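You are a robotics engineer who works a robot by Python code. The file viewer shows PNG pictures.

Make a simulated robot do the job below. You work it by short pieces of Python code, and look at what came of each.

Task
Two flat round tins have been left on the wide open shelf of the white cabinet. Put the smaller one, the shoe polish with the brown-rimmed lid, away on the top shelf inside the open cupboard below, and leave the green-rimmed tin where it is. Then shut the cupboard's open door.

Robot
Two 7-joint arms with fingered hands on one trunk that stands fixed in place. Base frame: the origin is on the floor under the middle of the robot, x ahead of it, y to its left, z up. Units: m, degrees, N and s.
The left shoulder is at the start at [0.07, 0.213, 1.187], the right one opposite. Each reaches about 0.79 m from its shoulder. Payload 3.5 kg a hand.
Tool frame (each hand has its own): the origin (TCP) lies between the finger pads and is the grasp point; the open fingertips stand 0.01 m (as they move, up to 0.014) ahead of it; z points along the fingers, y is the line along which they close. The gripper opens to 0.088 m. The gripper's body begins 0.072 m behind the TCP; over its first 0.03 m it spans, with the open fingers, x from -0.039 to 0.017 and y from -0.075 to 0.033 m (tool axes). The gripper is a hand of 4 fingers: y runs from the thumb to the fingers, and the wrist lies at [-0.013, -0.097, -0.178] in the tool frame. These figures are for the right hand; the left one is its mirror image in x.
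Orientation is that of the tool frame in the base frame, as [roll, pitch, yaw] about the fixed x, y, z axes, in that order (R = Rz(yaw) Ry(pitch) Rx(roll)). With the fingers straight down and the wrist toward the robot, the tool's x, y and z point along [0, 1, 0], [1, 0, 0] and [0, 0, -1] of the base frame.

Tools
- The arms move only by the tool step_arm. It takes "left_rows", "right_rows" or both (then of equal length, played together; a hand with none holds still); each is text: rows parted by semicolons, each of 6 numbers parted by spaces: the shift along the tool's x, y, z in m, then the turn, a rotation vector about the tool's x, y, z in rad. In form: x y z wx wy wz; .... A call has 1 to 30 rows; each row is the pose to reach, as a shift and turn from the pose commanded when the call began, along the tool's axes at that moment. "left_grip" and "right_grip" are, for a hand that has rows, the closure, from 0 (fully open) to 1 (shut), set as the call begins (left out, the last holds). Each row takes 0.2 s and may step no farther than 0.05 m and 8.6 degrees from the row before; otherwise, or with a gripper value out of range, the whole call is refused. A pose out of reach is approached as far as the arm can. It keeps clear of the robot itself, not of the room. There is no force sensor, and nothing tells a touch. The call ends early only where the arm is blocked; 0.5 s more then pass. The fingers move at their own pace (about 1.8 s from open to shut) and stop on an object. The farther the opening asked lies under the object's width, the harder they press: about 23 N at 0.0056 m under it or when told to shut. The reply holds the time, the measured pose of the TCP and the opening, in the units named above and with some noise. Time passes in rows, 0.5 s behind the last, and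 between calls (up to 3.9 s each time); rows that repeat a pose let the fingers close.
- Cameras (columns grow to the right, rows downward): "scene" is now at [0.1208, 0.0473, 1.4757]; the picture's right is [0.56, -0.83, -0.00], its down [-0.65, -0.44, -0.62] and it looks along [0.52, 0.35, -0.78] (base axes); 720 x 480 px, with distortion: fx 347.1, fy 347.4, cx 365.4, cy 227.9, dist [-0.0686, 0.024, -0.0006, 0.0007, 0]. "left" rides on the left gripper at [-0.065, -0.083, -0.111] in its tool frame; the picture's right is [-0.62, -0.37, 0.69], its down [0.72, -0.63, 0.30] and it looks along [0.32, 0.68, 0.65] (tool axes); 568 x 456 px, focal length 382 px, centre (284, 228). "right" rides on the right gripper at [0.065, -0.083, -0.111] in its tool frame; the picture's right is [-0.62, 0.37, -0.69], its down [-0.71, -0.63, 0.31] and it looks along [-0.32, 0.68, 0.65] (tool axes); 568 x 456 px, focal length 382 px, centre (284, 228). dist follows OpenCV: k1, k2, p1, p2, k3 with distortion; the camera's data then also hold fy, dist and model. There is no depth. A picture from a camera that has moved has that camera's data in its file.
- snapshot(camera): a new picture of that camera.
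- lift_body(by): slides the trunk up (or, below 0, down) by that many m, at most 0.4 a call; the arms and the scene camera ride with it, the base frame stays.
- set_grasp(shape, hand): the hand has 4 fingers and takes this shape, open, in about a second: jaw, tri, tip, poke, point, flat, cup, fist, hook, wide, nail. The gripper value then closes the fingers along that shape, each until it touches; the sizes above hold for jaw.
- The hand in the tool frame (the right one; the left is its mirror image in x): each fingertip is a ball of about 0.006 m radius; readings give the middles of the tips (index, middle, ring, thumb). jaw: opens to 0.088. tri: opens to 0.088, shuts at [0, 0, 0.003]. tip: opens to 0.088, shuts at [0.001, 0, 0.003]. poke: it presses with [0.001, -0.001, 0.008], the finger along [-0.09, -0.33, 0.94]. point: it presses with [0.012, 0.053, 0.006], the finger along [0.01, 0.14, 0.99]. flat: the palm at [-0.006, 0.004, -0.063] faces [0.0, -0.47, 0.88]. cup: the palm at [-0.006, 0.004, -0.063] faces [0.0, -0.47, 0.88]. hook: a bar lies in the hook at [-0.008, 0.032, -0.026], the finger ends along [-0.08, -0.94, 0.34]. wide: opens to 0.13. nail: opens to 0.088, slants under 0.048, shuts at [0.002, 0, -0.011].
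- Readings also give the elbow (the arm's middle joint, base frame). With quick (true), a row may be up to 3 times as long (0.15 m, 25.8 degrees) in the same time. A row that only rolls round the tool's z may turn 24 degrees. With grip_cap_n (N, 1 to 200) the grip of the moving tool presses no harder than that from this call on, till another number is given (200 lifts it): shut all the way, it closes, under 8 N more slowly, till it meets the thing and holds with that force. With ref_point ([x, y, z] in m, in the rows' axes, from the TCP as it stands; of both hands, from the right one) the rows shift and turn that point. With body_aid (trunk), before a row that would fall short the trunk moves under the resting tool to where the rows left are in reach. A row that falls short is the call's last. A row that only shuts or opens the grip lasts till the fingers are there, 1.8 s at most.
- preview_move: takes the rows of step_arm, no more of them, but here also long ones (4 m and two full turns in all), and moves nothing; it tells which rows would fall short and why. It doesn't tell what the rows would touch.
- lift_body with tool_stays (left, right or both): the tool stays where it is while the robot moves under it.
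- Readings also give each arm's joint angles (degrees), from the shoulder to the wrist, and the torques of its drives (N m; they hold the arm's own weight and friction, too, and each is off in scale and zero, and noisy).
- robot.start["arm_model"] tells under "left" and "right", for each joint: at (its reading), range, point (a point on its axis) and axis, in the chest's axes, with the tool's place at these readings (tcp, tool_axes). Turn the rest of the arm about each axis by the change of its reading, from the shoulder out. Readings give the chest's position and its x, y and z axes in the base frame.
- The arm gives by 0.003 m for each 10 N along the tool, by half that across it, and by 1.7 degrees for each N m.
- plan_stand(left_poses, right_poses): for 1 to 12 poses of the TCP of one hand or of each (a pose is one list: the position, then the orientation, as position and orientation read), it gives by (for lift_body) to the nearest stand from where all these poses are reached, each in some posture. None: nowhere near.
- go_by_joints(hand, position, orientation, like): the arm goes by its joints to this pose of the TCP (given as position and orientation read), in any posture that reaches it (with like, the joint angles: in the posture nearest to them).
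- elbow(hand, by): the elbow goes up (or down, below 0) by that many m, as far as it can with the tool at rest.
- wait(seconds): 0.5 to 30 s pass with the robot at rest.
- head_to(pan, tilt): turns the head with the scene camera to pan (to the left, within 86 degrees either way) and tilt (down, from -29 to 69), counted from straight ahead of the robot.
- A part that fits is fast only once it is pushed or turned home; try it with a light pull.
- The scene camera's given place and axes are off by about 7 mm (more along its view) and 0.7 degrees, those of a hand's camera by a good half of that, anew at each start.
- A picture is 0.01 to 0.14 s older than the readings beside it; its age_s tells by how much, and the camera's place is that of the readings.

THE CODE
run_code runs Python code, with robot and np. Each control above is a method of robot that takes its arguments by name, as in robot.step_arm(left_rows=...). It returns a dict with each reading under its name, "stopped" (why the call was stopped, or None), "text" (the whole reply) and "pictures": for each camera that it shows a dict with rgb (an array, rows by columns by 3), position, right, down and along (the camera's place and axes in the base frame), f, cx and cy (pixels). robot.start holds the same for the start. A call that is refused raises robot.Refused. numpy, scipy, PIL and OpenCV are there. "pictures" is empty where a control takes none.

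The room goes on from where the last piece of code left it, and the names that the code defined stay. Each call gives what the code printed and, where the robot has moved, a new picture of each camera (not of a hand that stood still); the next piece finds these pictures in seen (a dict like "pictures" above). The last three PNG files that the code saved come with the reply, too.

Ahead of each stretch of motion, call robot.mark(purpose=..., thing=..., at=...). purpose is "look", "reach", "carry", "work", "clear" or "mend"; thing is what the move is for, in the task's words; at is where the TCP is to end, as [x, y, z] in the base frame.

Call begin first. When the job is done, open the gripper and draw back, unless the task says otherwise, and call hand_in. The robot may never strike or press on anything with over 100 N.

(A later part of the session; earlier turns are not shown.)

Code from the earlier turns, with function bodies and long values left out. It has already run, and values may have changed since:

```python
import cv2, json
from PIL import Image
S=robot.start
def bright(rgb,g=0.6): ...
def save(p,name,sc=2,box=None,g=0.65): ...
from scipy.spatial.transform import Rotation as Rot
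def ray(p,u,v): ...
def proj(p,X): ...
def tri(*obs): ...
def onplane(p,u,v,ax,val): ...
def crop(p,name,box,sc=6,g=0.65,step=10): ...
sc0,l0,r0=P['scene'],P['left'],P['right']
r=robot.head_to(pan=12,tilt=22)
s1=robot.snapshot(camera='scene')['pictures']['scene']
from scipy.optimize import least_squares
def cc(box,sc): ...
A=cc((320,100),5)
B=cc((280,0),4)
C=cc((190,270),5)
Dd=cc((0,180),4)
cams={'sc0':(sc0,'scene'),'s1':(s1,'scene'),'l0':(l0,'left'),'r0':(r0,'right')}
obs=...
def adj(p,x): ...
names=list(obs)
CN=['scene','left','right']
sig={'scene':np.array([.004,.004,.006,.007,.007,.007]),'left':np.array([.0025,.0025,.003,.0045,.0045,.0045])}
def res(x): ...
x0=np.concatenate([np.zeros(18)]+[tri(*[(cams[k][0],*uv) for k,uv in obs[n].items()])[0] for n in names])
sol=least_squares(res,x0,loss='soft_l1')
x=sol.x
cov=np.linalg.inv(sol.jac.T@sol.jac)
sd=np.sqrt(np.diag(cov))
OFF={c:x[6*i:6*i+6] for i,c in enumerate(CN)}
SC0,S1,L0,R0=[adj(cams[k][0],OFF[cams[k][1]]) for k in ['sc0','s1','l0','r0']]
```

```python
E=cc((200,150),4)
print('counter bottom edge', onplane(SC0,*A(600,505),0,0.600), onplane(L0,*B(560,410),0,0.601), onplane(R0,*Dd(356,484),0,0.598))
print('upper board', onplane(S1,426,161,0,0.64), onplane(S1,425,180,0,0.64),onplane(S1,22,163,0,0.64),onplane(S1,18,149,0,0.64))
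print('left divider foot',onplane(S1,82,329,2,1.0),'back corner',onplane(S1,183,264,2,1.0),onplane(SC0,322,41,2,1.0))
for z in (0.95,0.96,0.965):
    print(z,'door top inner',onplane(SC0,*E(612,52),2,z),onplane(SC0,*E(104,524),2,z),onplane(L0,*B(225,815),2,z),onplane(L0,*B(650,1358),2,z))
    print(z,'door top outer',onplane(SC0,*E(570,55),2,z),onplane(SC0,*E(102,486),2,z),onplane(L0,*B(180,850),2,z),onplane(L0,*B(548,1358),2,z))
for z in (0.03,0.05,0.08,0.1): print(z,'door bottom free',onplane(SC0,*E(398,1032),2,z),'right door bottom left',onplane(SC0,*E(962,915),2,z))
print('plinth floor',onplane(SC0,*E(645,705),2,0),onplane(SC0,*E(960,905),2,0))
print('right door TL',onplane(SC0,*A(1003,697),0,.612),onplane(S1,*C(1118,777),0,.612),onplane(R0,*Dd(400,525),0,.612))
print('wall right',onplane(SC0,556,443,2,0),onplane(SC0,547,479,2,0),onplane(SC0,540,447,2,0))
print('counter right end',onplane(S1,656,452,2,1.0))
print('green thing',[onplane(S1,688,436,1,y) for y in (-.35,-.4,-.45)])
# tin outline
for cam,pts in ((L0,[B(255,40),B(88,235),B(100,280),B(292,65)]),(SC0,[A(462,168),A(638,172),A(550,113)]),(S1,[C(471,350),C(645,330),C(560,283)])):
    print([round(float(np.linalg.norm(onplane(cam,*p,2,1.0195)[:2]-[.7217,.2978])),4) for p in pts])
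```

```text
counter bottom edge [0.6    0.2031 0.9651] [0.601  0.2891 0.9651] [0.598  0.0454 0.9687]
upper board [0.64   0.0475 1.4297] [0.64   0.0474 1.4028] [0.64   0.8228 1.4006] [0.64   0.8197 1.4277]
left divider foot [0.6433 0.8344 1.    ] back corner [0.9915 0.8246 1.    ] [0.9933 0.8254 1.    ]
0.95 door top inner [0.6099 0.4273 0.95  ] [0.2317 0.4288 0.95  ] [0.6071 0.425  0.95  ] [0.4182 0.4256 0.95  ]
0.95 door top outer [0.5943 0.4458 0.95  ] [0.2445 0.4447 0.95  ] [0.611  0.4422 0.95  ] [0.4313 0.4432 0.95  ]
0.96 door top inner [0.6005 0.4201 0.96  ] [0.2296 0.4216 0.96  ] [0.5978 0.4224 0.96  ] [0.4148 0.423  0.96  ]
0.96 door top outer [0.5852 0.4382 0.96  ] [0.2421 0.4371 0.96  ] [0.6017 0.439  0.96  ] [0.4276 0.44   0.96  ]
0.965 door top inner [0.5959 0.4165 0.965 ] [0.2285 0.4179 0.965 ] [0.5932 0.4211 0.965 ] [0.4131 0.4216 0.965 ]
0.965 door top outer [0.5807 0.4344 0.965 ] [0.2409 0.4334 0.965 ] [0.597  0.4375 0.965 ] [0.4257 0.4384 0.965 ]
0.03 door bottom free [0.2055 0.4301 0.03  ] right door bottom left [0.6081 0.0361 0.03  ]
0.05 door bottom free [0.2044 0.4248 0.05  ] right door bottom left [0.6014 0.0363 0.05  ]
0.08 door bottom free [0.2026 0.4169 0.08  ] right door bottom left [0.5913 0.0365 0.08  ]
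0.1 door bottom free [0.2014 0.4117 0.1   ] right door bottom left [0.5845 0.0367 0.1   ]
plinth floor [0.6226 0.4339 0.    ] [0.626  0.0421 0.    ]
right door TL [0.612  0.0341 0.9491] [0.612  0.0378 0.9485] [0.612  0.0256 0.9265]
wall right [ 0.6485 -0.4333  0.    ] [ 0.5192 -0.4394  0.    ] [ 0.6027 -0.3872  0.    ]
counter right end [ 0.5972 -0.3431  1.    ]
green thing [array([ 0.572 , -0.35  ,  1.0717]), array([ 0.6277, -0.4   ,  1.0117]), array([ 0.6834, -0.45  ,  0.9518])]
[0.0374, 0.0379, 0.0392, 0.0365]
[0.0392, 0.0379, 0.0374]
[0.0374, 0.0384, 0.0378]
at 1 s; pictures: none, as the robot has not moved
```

```python
from scipy.interpolate import CubicSpline, PchipInterpolator
from scipy.spatial.transform import Slerp
def Rof(o): return Rot.from_euler('xyz',o,degrees=True)
def pose(r,h): return np.array(r[h+'_position'],float),Rof(r[h+'_orientation'])
DOWN=Rot.from_matrix(np.array([[0,1,0],[1,0,0],[0,0,-1]],float).T)
CMD={h:pose(r,h) for h in ('left','right')}
def rows(h,ps,base=None):
    p0,R0_=base or CMD[h]
    return '; '.join(' '.join('%.5f'%v for v in np.r_[R0_.inv().apply(p-p0),(R0_.inv()*R).as_rotvec()]) for p,R in ps)
def path(way,n,ease=True):
    Pp=np.array([w[0] for w in way]);Rs=Rot.concatenate([w[1] for w in way])
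    d=[max(np.linalg.norm(Pp[i+1]-Pp[i]),(Rs[i].inv()*Rs[i+1]).magnitude()*0.33,1e-4) for i in range(len(way)-1)]
    s=np.r_[0,np.cumsum(d)];s/=s[-1]
    f=PchipInterpolator(s,Pp) if len(way)>2 else (lambda t:Pp[0]+np.outer(t,Pp[1]-Pp[0]))
    t=np.arange(1,n+1)/n
    if ease: t=0.45*t+0.55*(0.5-0.5*np.cos(np.pi*t))
    t=t.clip(0,1)
    return list(zip(f(t),Slerp(s,Rs)(t)))
def chk(h,ps):
    q=[CMD[h]]+list(ps)
    return max(np.linalg.norm(q[i+1][0]-q[i][0]) for i in range(len(ps))),max(np.degrees((q[i][1].inv()*q[i+1][1]).magnitude()) for i in range(len(ps)))
def show(r):
    print('stopped',r['stopped'])
    for k in ['clock','left_position','left_orientation','left_opening','left_fingertips','left_joint angles','left_joint torques','left_elbow','right_position','right_elbow','chest position']: print(k,r.get(k))
def go(left=None,right=None,**kw):
    a={}
    if left: a['left_rows']=rows('left',left)
    if right: a['right_rows']=rows('right',right)
    r=robot.step_arm(**a,**kw)
    if left: CMD['left']=left[-1]
    if right: CMD['right']=right[-1]
    show(r);return r
AM=S['arm_model']
def fk(h,q,chest):
    m=AM[h];R=np.eye(3);t=np.zeros(3);pts=[];axs=[]
    for i in range(7):
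        p=np.array(m['point'][i]);a=np.array(m['axis'][i]);a=a/np.linalg.norm(a)
        pts.append(R@p+t);axs.append(R@a)
        Ri=Rot.from_rotvec(a*np.radians(q[i]-m['at'][i])).as_matrix()
        t=R@(p-Ri@p)+t;R=R@Ri
    Rc=np.array(S['chest axes']).T
    return np.array(pts)@Rc.T+chest,Rc@(R@m['tcp']+t)+chest,Rc@R@np.array(m['tool_axes']).T
print(fk('left',r['left_joint angles'],np.array(r['chest position'])))
pl=path([CMD['left'],(np.array([0.56,0.335,1.125]),DOWN),(np.array([0.705,0.298,1.07]),DOWN)],11)
pr=path([CMD['right'],(np.array([0.42,-0.13,1.20]),DOWN)],11)
print(chk('left',pl),chk('right',pr))
print(robot.preview_move(left_rows=rows('left',pl+[(np.array([0.73,0.298,1.012]),DOWN)]),right_rows=rows('right',pr+[pr[-1]]))['text'])
o=[180,0,90]
print(robot.plan_stand(left_poses=[[0.72,0.165,0.685]+o,[0.5,0.2,0.72]+o])['text'])
```

```text
(array([[0.0697, 0.1448, 1.1871],
       [0.0697, 0.2123, 1.1872],
       [0.1016, 0.2006, 1.269 ],
       [0.1862, 0.2006, 1.4596],
       [0.2326, 0.4045, 1.3809],
       [0.2919, 0.4135, 1.3406],
       [0.3251, 0.4134, 1.2967]]), array([0.389 , 0.4007, 1.1629]), array([[ 0.0006,  1.    ,  0.0011],
       [ 1.    , -0.0006, -0.0007],
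       [-0.0007,  0.0011, -1.    ]]))
(np.float64(0.040584228045609336), np.float64(0.037369757464467974)) (np.float64(0.025028704234002146), np.float64(0.026649959003257114))
every row is in reach
left fingertips at the last pose, as now bent (base frame): [[0.779, 0.291, 1.011], [0.78, 0.305, 1.01], [0.78, 0.319, 1.013], [0.68, 0.297, 1.012]]
right fingertips at the last pose, as now bent (base frame): [[0.468, -0.126, 1.198], [0.469, -0.14, 1.197], [0.469, -0.154, 1.2], [0.369, -0.131, 1.198]]
by: -0.3
at 1 s; pictures: scene
```

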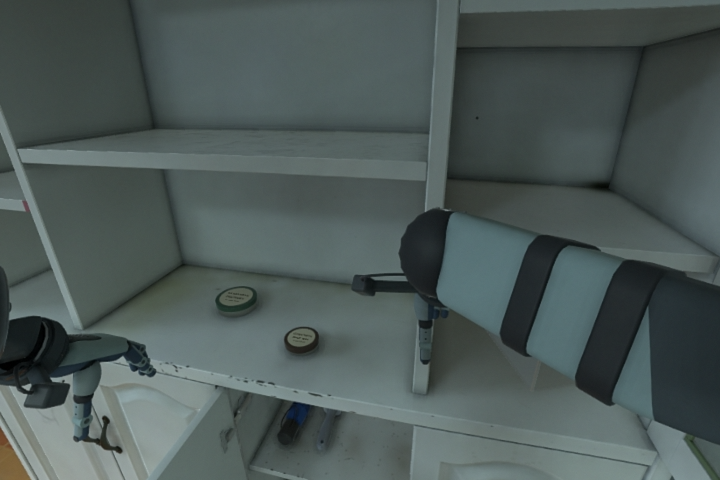

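```python
pr=path([CMD['right'],(np.array([0.46,-0.04,1.20]),DOWN)],11)
robot.mark(purpose="reach",thing="shoe polish tin with the brown-rimmed lid",at=[0.705,0.298,1.07])
r1=go(left=pl,right=pr)
print(r1['pictures'].keys())
```

```text
stopped None
clock 4.7
left_position [0.705, 0.2954, 1.0706]
left_orientation [-179.9, 0.1, 90.1]
left_opening 0.0876
left_fingertips [[-0.0051, 0.0498, 0.0022], [0.0097, 0.0496, 0.003], [0.0218, 0.0499, 0.0007], [0.0005, -0.0503, 0.0012]]
left_joint angles [119.2, 0.6, -35.8, 48.8, -39.9, -25.1, 24.7]
left_joint torques [16.98, -1.08, -2.17, -4.74, 0.3, 0.35, -0.01]
left_elbow [0.3388, 0.2324, 1.3112]
right_position [0.4598, -0.0404, 1.1989]
right_elbow [0.1825, -0.2427, 1.4596]
chest position [0.0044, 0.0005, 1.1861]
dict_keys([])
at 5 s; pictures: scene, right, left
```

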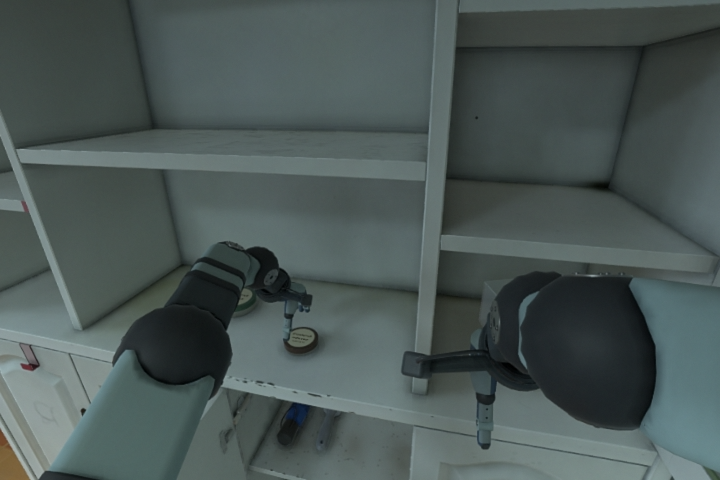

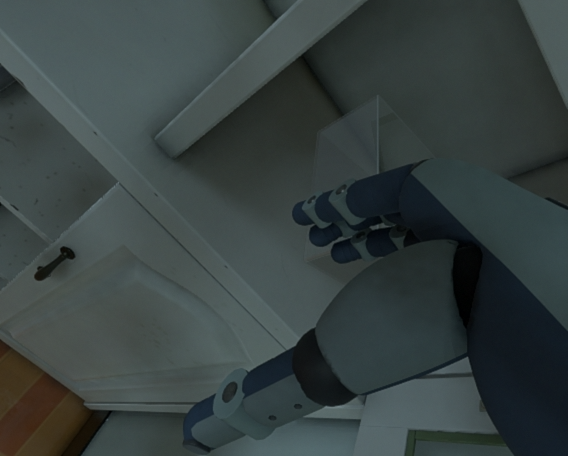

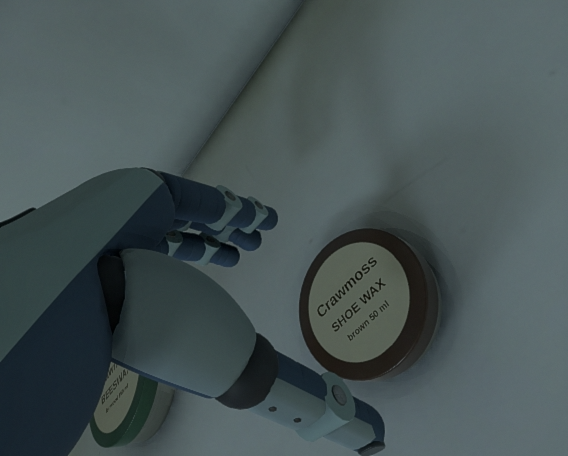

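```python
l1,s2,r1p=seen['left'],seen['scene'],seen['right']
print({k:v for k,v in l1.items() if k!='rgb'})
crop(l1,'a.png',(200,170,470,456),4,g=0.5)
crop(s2,'b.png',(250,260,350,370),10,g=0.6)
crop(r1p,'c.png',(0,60,260,300),4,g=0.5)
```

```text
{'position': array([0.6223, 0.2313, 1.1823]), 'right': array([-0.3684, -0.6213, -0.6916]), 'down': array([-0.6311,  0.7134, -0.3047]), 'along': array([ 0.6826,  0.3242, -0.655 ]), 'f': 381.9, 'cx': 284.0, 'cy': 228.0, 'age_s': 0.132}
at 5 s; pictures: a.png, b.png, c.png
```

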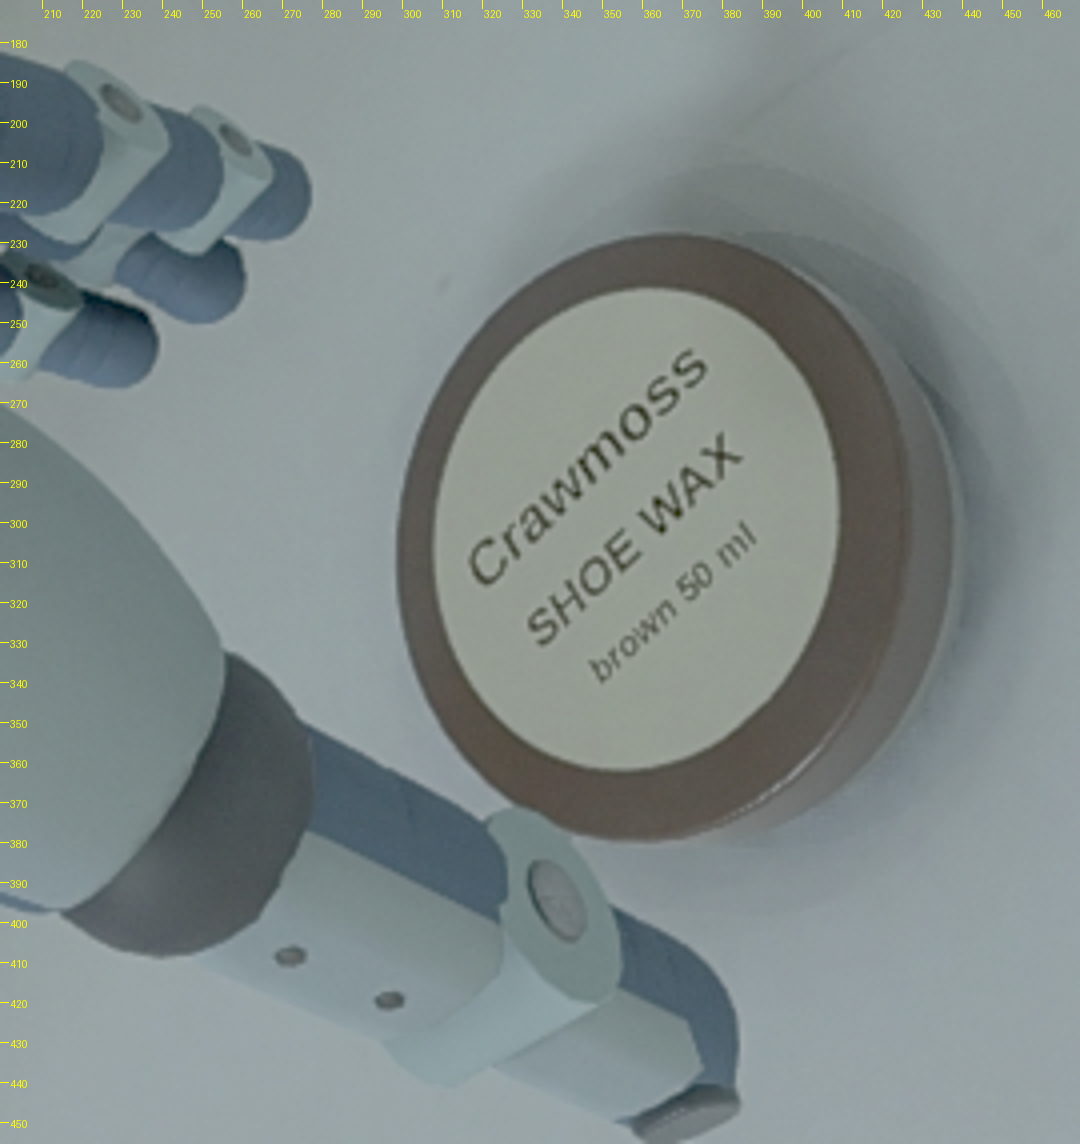

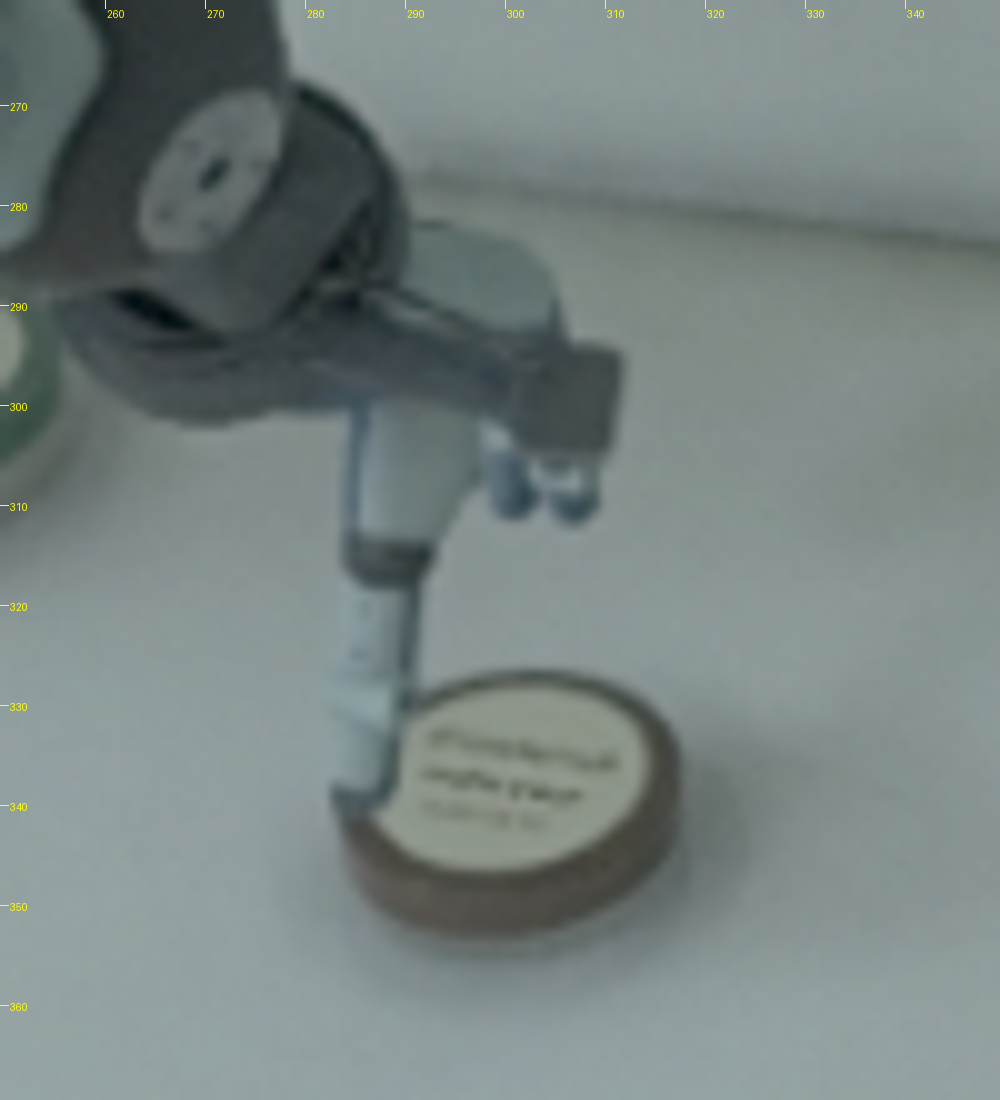

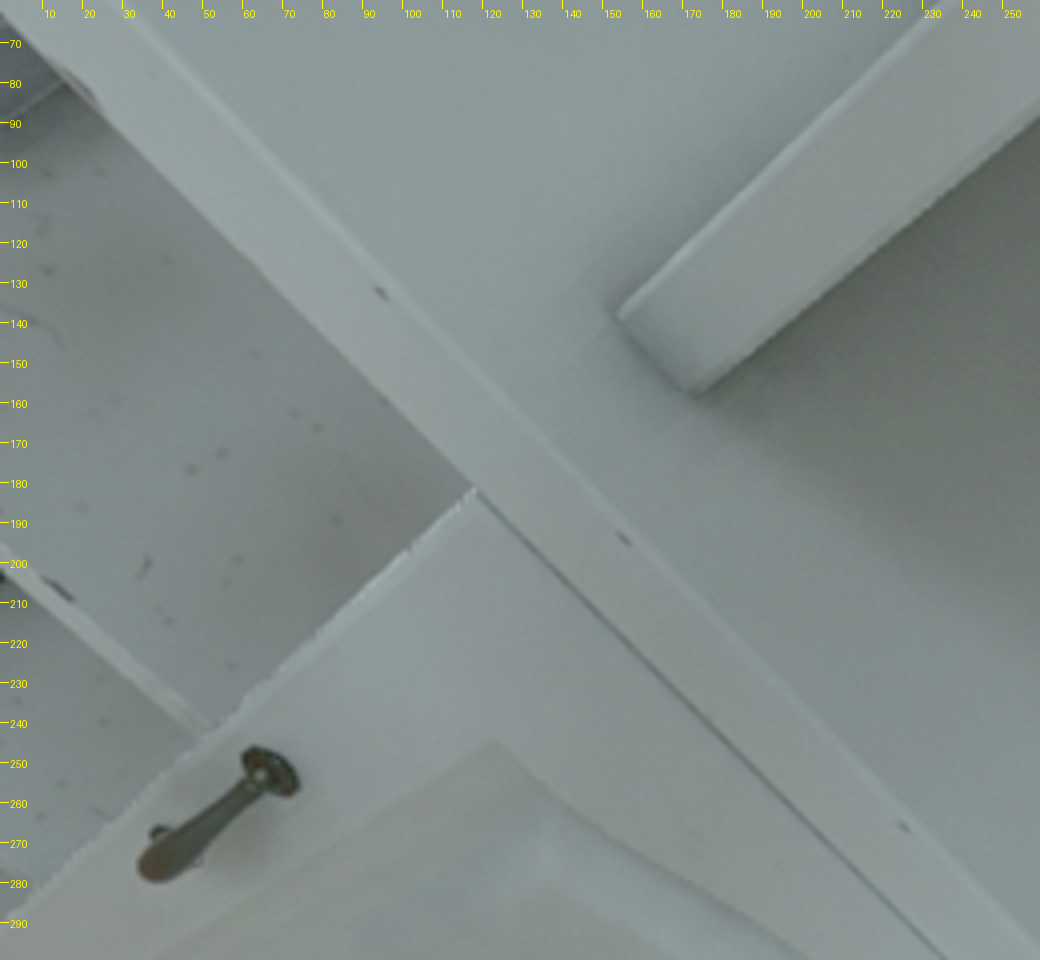

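```python
from scipy import ndimage as ndi
def edge_pts(p,c,rmax,n=48,sc=0.2,rmin=0.5):
    g=p['rgb'].astype(float).mean(2);out=[]
    inner=np.percentile(g[int(c[1]-3):int(c[1]+4),int(c[0]-3):int(c[0]+4)],90)
    # region by threshold, filled
    x0,y0=int(c[0]-rmax),max(0,int(c[1]-rmax));sub=g[y0:y0+2*rmax,x0:x0+2*rmax]
    big=cv2.resize(sub,None,fx=6,fy=6,interpolation=cv2.INTER_CUBIC)
    rg=p['rgb'].astype(float)[y0:y0+2*rmax,x0:x0+2*rmax]
    lo=np.percentile(sub,8)
    m=big>(inner+lo)/2
    lab,_=ndi.label(m);cy,cx=int((c[1]-y0)*6),int((c[0]-x0)*6)
    ids,cnt=np.unique(lab[cy-24:cy+24,cx-24:cx+24],return_counts=True);cnt[ids==0]=0
    m=ndi.binary_fill_holes(lab==ids[cnt.argmax()])
    ct=max(cv2.findContours(m.astype(np.uint8),cv2.RETR_EXTERNAL,cv2.CHAIN_APPROX_NONE)[0],key=len)[:,0]
    ct=ct[np.linspace(0,len(ct)-1,n).astype(int)]
    return (ct+.5)/6-.5+[x0,y0]
lab={'l1':edge_pts(l1,(358,301),80),'l0':edge_pts(l0,(326.5,40),36),'sc0':edge_pts(sc0,(429.6,131.5),20),'s1':edge_pts(s1,(301,337),20)}
for k,v in lab.items(): print(k,cv2.fitEllipse(v.astype(np.float32)))
cams.update({'l1':(l1,'left'),'s2':(s2,'scene'),'r1':(r1p,'right')})
F=cc((200,170),4);G=cc((250,260),10);H=cc((0,60),4)
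obs.pop('brown',None)
obs['c8']['r1']=H(381,292);obs['c9']['r1']=H(624,539);obs['divL']['r1']=H(617,317);obs['divR']['r1']=H(695,398)
obs['sh4']={'sc0':A(697,927),'r1':H(59,590)}
obs['sp1']={'sc0':A(738,897),'r1':H(145,567),'r0':Dd(66,392)}
obs['sp2']={'sc0':A(738,826),'r1':H(191,470),'s1':C(942,975)}
obs['sp3']={'r1':H(335,521),'s1':C(1046,943)}
pL,RL=pose(r1,'left');pR,RR=pose(r1,'right')
tipsL=np.array([[-0.005,0.049,0.002],[0.009,0.05,0.003],[0.023,0.05,0],[0,-0.05,0.001]]);tipsL=(tipsL+np.array(r1['left_fingertips']))/2
pL1=l1['position']-RL.apply([-0.065,-0.083,-0.111]);print(pL,pL1)
known=[('l1',pL1+RL.apply(tipsL[0]),F(266,192),1.8),('l1',pL1+RL.apply(tipsL[1]),F(198,276),1.8),('l1',pL1+RL.apply(tipsL[2]),F(112,341),1.8),
('s2',pL+RL.apply(tipsL[0]),G(574,498),.7),('s2',pL+RL.apply(tipsL[1]),G(514,494),.7),('s2',pL+RL.apply(tipsL[3]),G(362,790),1.)]
for k,X,uv,s in known: print(k,proj(cams[k][0],X),proj(adj(cams[k][0],OFF[cams[k][1]]),X),uv)
names=list(obs)
def res(x):
    off={c:x[6*i:6*i+6] for i,c in enumerate(CN)};X=dict(zip(names,x[22:22+3*len(names)].reshape(-1,3)));T=x[18:22]
    ex=x[22+3*len(names):].reshape(-1,6)
    cs={k:adj(p,off[c]+ex[i]) for i,(k,(p,c)) in enumerate(cams.items())}
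    r=[off[c]/sig[c] for c in CN]+[(ex/np.array([.0005]*3+[.0012]*3)).ravel()]
    for n in names:
        for k,uv in obs[n].items(): r.append((proj(cs[k],X[n])[0]-uv)/0.5)
    for k,Xk,uv,s in known: r.append((proj(cs[k],Xk)[0]-uv)/s)
    for k,pts in lab.items():
        d=np.array([ray(cams[k][0],*p)[1] for p in pts]) if k not in RC else RC[k];RC[k]=d
        p0=cams[k][0];R0_=np.stack([p0['right'],p0['down'],p0['along']],1);q=cs[k];R1=np.stack([q['right'],q['down'],q['along']],1)
        d=d@np.linalg.inv(R0_).T@R1.T;o=q['position'];t=(T[2]-o[2])/d[:,2];Q=o+d*t[:,None]
        r.append((np.linalg.norm(Q[:,:2]-T[:2],axis=1)-T[3])/(t/380*1.0))
    r.append([(X['c2'][2]-X['c8'][2])/.003,(X['c5'][2]-X['c9'][2])/.003,(X['sh1'][2]-X['sh3'][2])/.002,(X['divL'][2]-X['divR'][2])/.001,(X['sh4'][2]-X['sh3'][2])/.003,(X['sp1'][2]-X['sp2'][2])/.001,(X['sp3'][2]-X['sp2'][2])/.001,(X['sp1'][2]-X['shc'][2])/.002])
    return np.concatenate(r)
RC={}
x0=np.concatenate([np.concatenate([OFF[c] for c in CN]),[.7217,.2978,1.0195,.03]]+[tri(*[(cams[k][0],*uv) for k,uv in obs[n].items()])[0] for n in names]+[np.zeros(6*len(cams))])
sol=least_squares(res,x0,loss='soft_l1',x_scale=0.003,max_nfev=40);x=sol.x
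cov=np.linalg.inv(sol.jac.T@sol.jac);sd=np.sqrt(np.diag(cov))
OFF={c:x[6*i:6*i+6] for i,c in enumerate(CN)};print(OFF,sol.cost)
print('tin',x[18:22],sd[18:22]);TIN=x[18:22].copy()
for i,n in enumerate(names): print(n,x[22+3*i:25+3*i],sd[22+3*i:25+3*i])
SC0,S1,L0,R0,L1,R1=[adj(cams[k][0],OFF[cams[k][1]]) for k in ['sc0','s1','l0','r0','l1','r1']]
```

```text
l1 ((358.5129089355469, 301.85028076171875), (99.93264770507812, 120.80958557128906), 11.758634567260742)
l0 ((326.7292785644531, 40.335208892822266), (28.52263832092285, 58.26520538330078), 37.75200653076172)
sc0 ((429.6551513671875, 132.1319580078125), (16.331077575683594, 27.958580017089844), 96.16742706298828)
s1 ((300.80792236328125, 337.0198059082031), (17.64849853515625, 27.964378356933594), 80.35971069335938)
[0.705  0.2954 1.0706] [0.705  0.2963 1.071 ]
l1 [[268.4674 215.5171]] [[270.7316 216.0091]] (266.0, 217.5)
l1 [[251.8999 236.6829]] [[254.1033 237.1514]] (249.0, 238.5)
l1 [[232.4961 253.3283]] [[234.6718 253.776 ]] (227.5, 254.75)
s2 [[303.6522 307.4713]] [[307.4772 310.256 ]] (306.9, 309.3)
s2 [[297.6957 306.8963]] [[301.5039 309.6604]] (300.9, 308.9)
s2 [[282.8044 335.4553]] [[286.574  338.3376]] (285.7, 338.5)
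{'scene': array([-0.0022,  0.0014,  0.0034,  0.0067, -0.0086, -0.0026]), 'left': array([ 0.0014, -0.0009,  0.001 ,  0.0004, -0.0007,  0.0015]), 'right': array([-0.0021,  0.0011,  0.0002, -0.0012,  0.0004, -0.0058])} 18.371583887469708
tin [0.7195 0.2967 1.0191 0.0301] [0.0017 0.0011 0.0018 0.0002]
green [0.83   0.5235 1.0216] [0.0049 0.0027 0.0033]
c1 [0.5994 0.262  0.9913] [0.002  0.0011 0.0022]
c2 [0.5994 0.2222 0.9942] [0.002  0.0011 0.0021]
c4 [0.6013 0.3356 0.9976] [0.0021 0.0012 0.0023]
c5 [0.6011 0.3127 0.9981] [0.002  0.0012 0.0022]
c6 [0.5988 0.3671 0.9929] [0.0022 0.0013 0.0024]
c7 [0.5983 0.384  0.9932] [0.0024 0.0014 0.0025]
c8 [0.5966 0.0786 0.9963] [0.0023 0.001  0.0025]
c9 [0.5968 0.0052 0.9969] [0.0023 0.001  0.0025]
hole [0.7102 0.2642 0.7006] [0.0034 0.0015 0.0048]
sh1 [0.6348 0.3699 0.6651] [0.0029 0.002  0.0048]
sh2 [0.636  0.3008 0.6612] [0.0032 0.0017 0.0053]
sh3 [0.6349 0.2128 0.6653] [0.0029 0.0015 0.0047]
shc [0.6314 0.4266 0.6686] [0.0032 0.0025 0.0054]
divL [0.6381 0.0444 1.0009] [0.0026 0.001  0.0027]
divR [0.6384 0.0191 1.0007] [0.0026 0.001  0.0027]
sh4 [0.6339 0.109  0.6655] [0.0031 0.0015 0.0053]
sp1 [0.6617 0.0983 0.668 ] [0.0033 0.0014 0.0054]
sp2 [0.7034 0.1173 0.668 ] [0.0038 0.0014 0.0055]
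sp3 [0.7309 0.0694 0.668 ] [0.0041 0.0014 0.0056]
at 5 s; pictures: none, as the robot has not moved
```

```python
for p in [F(397,555),F(670,233),F(470,340),F(440,740),F(640,841),F(905,520),F(825,745)]:
    print(np.linalg.norm(onplane(L1,*p,2,TIN[2])[:2]-TIN[:2]).round(4),end=' ')
print()
from PIL import ImageDraw
def overlay(p,name,curves,box=None,sc=3,g=0.55):
    box=box or (0,0,p['rgb'].shape[1],p['rgb'].shape[0])
    im=bright(p['rgb'],g)[box[1]:box[3],box[0]:box[2]]
    I=Image.fromarray(im).resize((im.shape[1]*sc,im.shape[0]*sc),Image.BICUBIC);D=ImageDraw.Draw(I)
    for X,col in curves:
        uv=(proj(p,X)-box[:2]+.5)*sc
        for u,v in uv: D.ellipse([u-1.2,v-1.2,u+1.2,v+1.2],fill=col)
    I.save(name)
def circ(c,r,z,n=60): a=np.linspace(0,2*np.pi,n);return np.c_[c[0]+r*np.cos(a),c[1]+r*np.sin(a),np.full(n,z)]
cv=[(circ(TIN,.0375,TIN[2]),'red'),(circ(TIN,.0375,TIN[2]-.011),'yellow'),(circ(TIN,.036,TIN[2]-.021),'cyan')]
overlay(L0,'a.png',cv,(290,0,380,90),10)
overlay(L1,'b.png',cv,(280,210,470,400),5)
overlay(SC0,'c.png',cv,(400,110,460,160),14)
```

```text
0.0371 0.0379 0.0374 0.0388 0.0381 0.0379 0.0382
at 5 s; pictures: a.png, b.png, c.png
```

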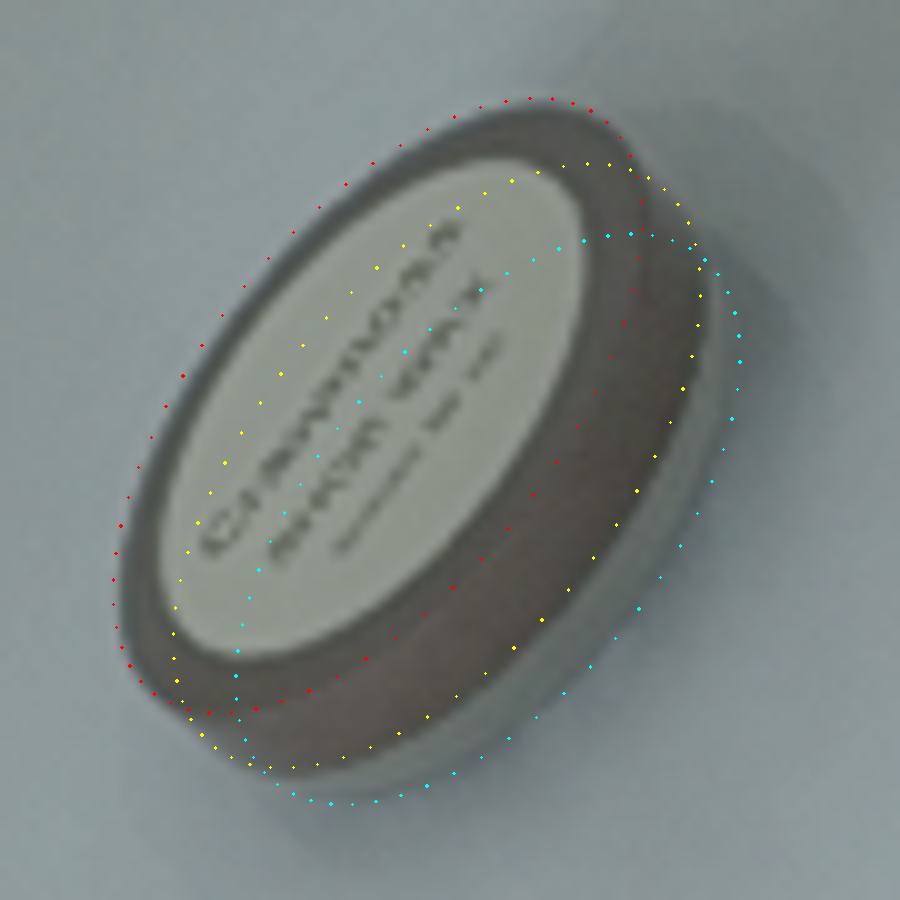

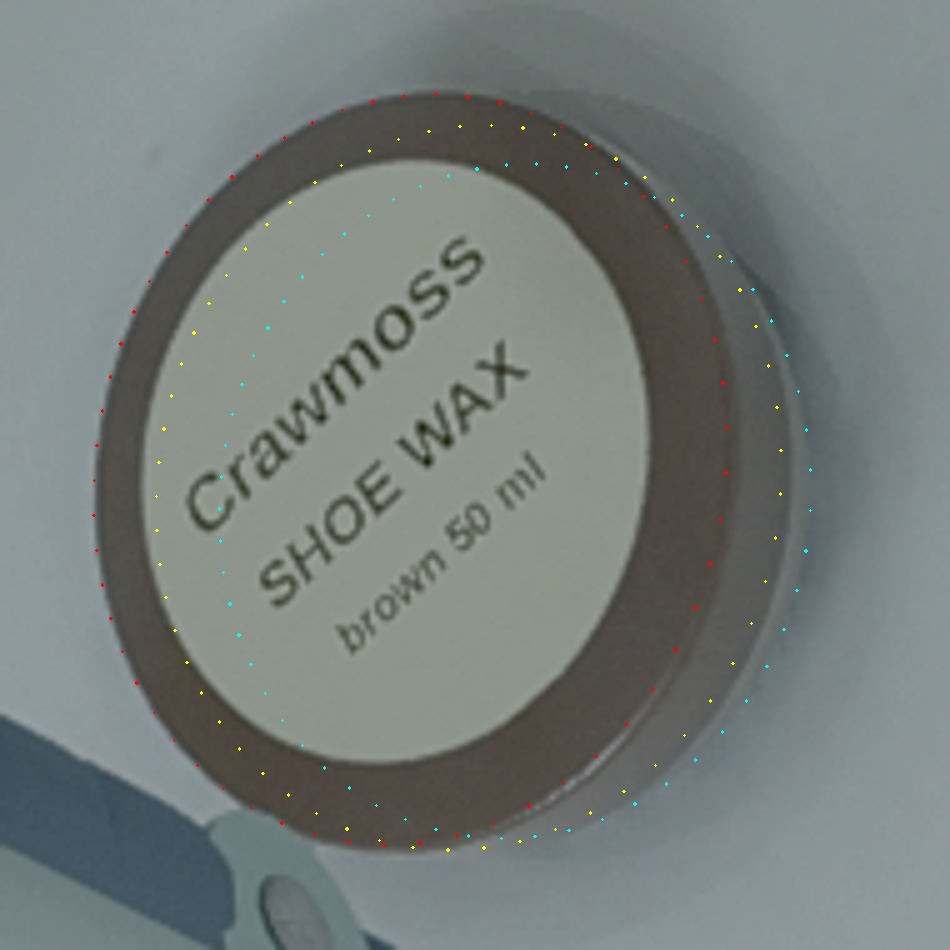

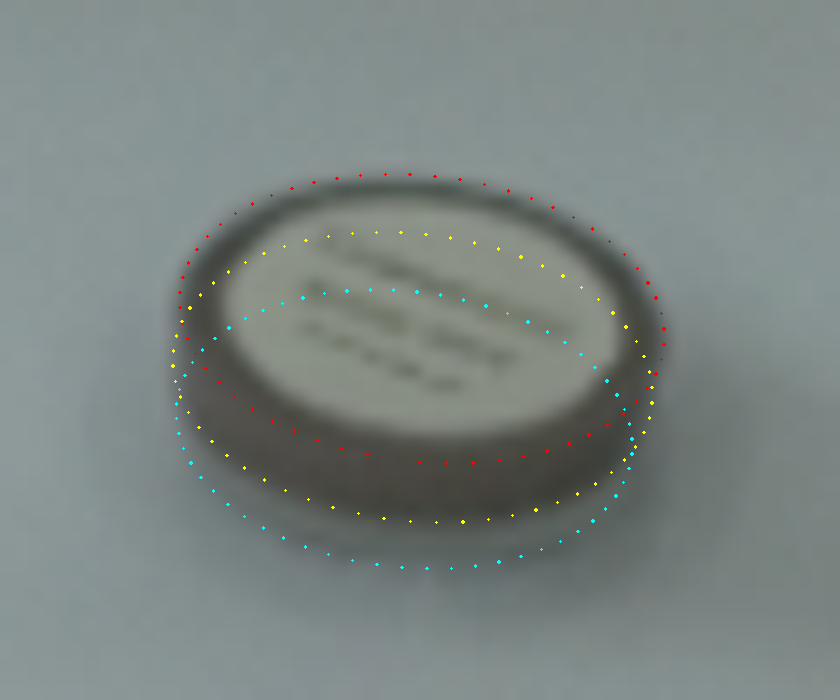

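```python
CMD['left']=(np.array([0.705,0.296,1.0708]),Rof([-179.95,0.05,90.05]))
Gp=np.array([0.7195,0.295,1.0128])
pl=path([CMD['left'],(Gp+[0,0,0.026],DOWN),(Gp,DOWN)],6)
robot.mark(purpose="reach",thing="shoe polish tin with the brown-rimmed lid",at=Gp.tolist())
r2=go(left=pl)
if r2['stopped'] is None and np.linalg.norm(np.array(r2['left_position'])-Gp)<0.004:
    r3=go(left=[(Gp,DOWN)],left_grip=1.0,grip_cap_n=16)
```

```text
stopped None
clock 6.3
left_position [0.7204, 0.2943, 1.0135]
left_orientation [-179.9, 0.1, 90.1]
left_opening 0.0877
left_fingertips [[-0.0051, 0.0498, 0.0022], [0.0097, 0.0496, 0.003], [0.0218, 0.0499, 0.0007], [0.0005, -0.0503, 0.0012]]
left_joint angles [110.9, 2.1, -33.5, 43.4, -35.8, -22.8, 24.1]
left_joint torques [17.5, 0.04, -2.05, -4.9, 0.32, 0.3, -0.06]
left_elbow [0.3523, 0.2412, 1.2719]
right_position [0.4601, -0.0402, 1.1989]
right_elbow [0.1825, -0.2427, 1.4596]
chest position [0.0047, 0.0006, 1.1861]
stopped None
clock 7.4
left_position [0.7204, 0.2948, 1.0137]
left_orientation [-179.9, 0.1, 90.1]
left_opening 0.0733
left_fingertips [[-0.005, 0.0425, 0.0033], [0.0082, 0.0419, 0.003], [0.0228, 0.0382, 0.0004], [-0.0004, -0.0434, 0.004]]
left_joint angles [111.0, 2.1, -33.5, 43.4, -35.8, -22.8, 24.1]
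left_joint torques [18.1, -0.91, -2.06, -4.71, 0.33, 0.45, -0.04]
left_elbow [0.3523, 0.2412, 1.2719]
right_position [0.46, -0.0402, 1.1988]
right_elbow [0.1825, -0.2427, 1.4596]
chest position [0.0046, 0.0007, 1.1861]
at 7 s; pictures: scene, left
```

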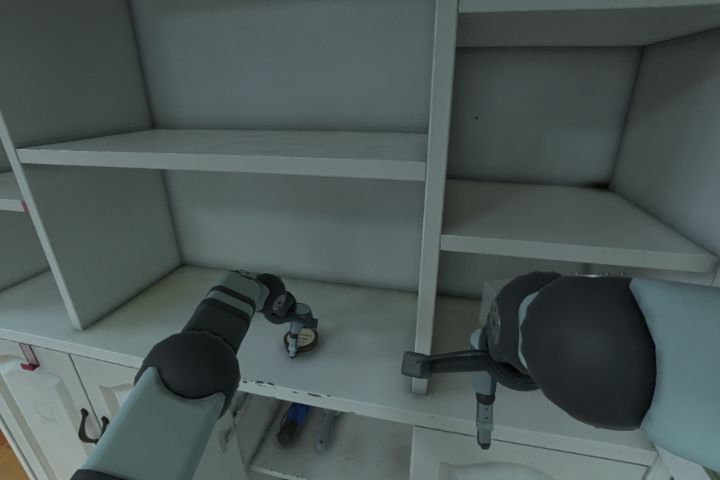

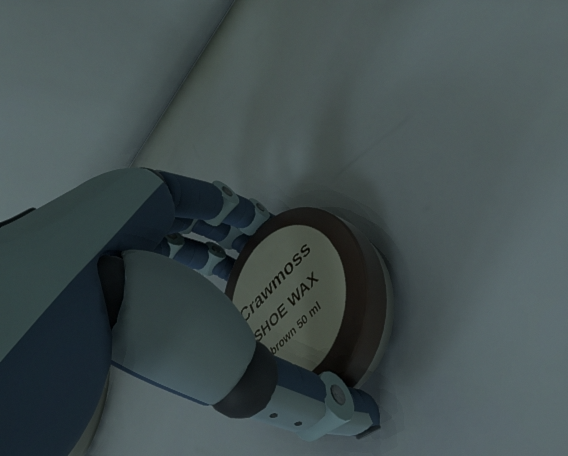

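```python
l2=seen['left']
Q=np.array([0.50,0.19,1.035])
pl=path([CMD['left'],(Gp+[-0.006,-0.002,0.024],DOWN),(np.array([0.62,0.245,1.045]),DOWN),(Q,DOWN)],11)
print(chk('left',pl),robot.preview_move(left_rows=rows('left',pl))['text'])
robot.mark(purpose="carry",thing="shoe polish tin with the brown-rimmed lid",at=Q.tolist())
r4=go(left=pl)
```

```text
(np.float64(0.036334624927702064), np.float64(0.0)) every row is in reach
left fingertips at the last pose, as now bent (base frame): [[0.542, 0.186, 1.032], [0.542, 0.2, 1.032], [0.538, 0.214, 1.035], [0.457, 0.191, 1.032]]
stopped None
clock 11.6
left_position [0.5003, 0.1904, 1.0351]
left_orientation [-179.9, 0.1, 90.1]
left_opening 0.0718
left_fingertips [[-0.005, 0.0404, 0.0036], [0.0101, 0.0413, 0.0036], [0.0221, 0.0364, -0.0001], [-0.0007, -0.0426, 0.0035]]
left_joint angles [148.3, 26.8, 28.7, 122.2, 36.5, 6.9, -8.8]
left_joint torques [10.45, -1.94, 3.13, -3.57, -0.3, 0.37, -0.08]
left_elbow [0.2316, 0.3311, 1.4046]
right_position [0.4613, -0.0393, 1.1989]
right_elbow [0.1819, -0.2415, 1.4603]
chest position [0.0039, 0.0008, 1.1865]
at 12 s; pictures: scene, left
```

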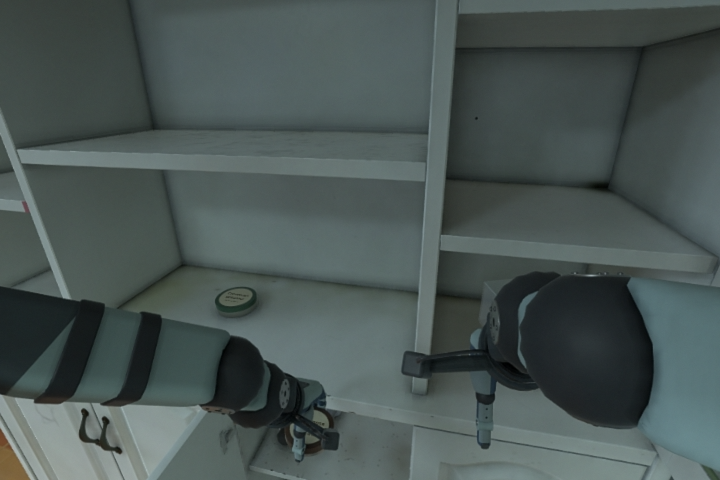

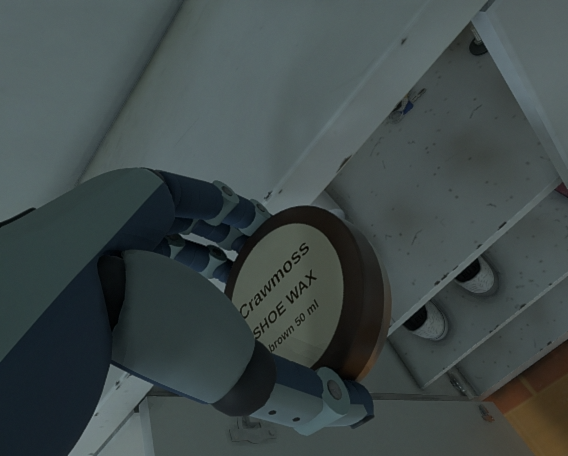

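```python
l3=seen['left']
robot.mark(purpose="carry",thing="shoe polish tin with the brown-rimmed lid",at=[0.50,0.19,0.735])
r5=robot.lift_body(by=-0.30);show(r5)
```

```text
stopped None
clock 15.8
left_position [0.499, 0.1911, 0.7348]
left_orientation [-179.9, 0.1, 90.1]
left_opening 0.0719
left_fingertips [[-0.005, 0.0404, 0.0036], [0.0092, 0.0417, 0.0038], [0.0221, 0.0364, -0.0001], [-0.0007, -0.0426, 0.0035]]
left_joint angles [148.6, 26.7, 28.5, 122.2, 36.3, 6.7, -8.9]
left_joint torques [10.36, -2.15, 3.17, -3.35, -0.33, 0.56, -0.06]
left_elbow [0.2321, 0.3336, 1.1066]
right_position [0.4601, -0.0393, 0.8993]
right_elbow [0.1839, -0.244, 1.1594]
chest position [0.0022, 0.0001, 0.8862]
at 16 s; pictures: scene, right, left
```

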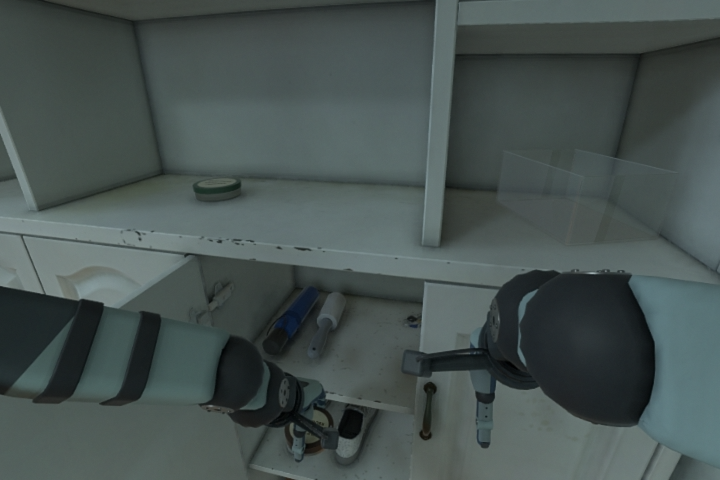

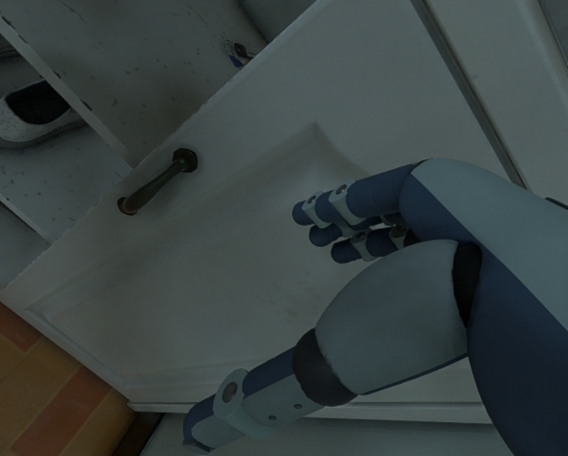

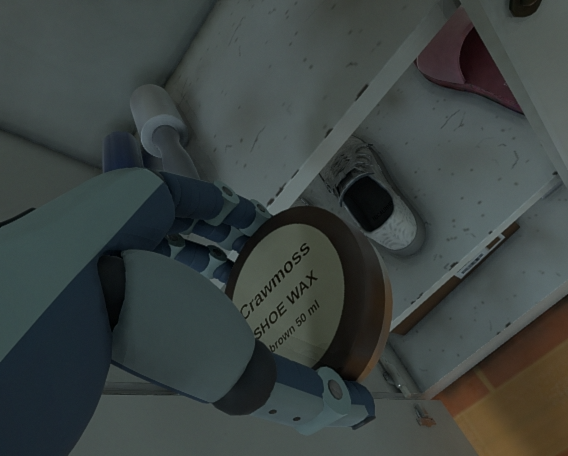

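```python
l4,s4,r4p=seen['left'],seen['scene'],seen['right']
CMD['left']=(CMD['left'][0]+[0,0,-0.3],CMD['left'][1]);CMD['right']=(CMD['right'][0]+[0,0,-0.3],CMD['right'][1])
crop(l4,'a.png',(170,0,470,240),4,g=0.5)
crop(l3,'b.png',(330,60,568,340),4,g=0.5)
crop(s4,'c.png',(170,210,460,440),4,g=0.5)
```

```text
at 16 s; pictures: a.png, b.png, c.png
```

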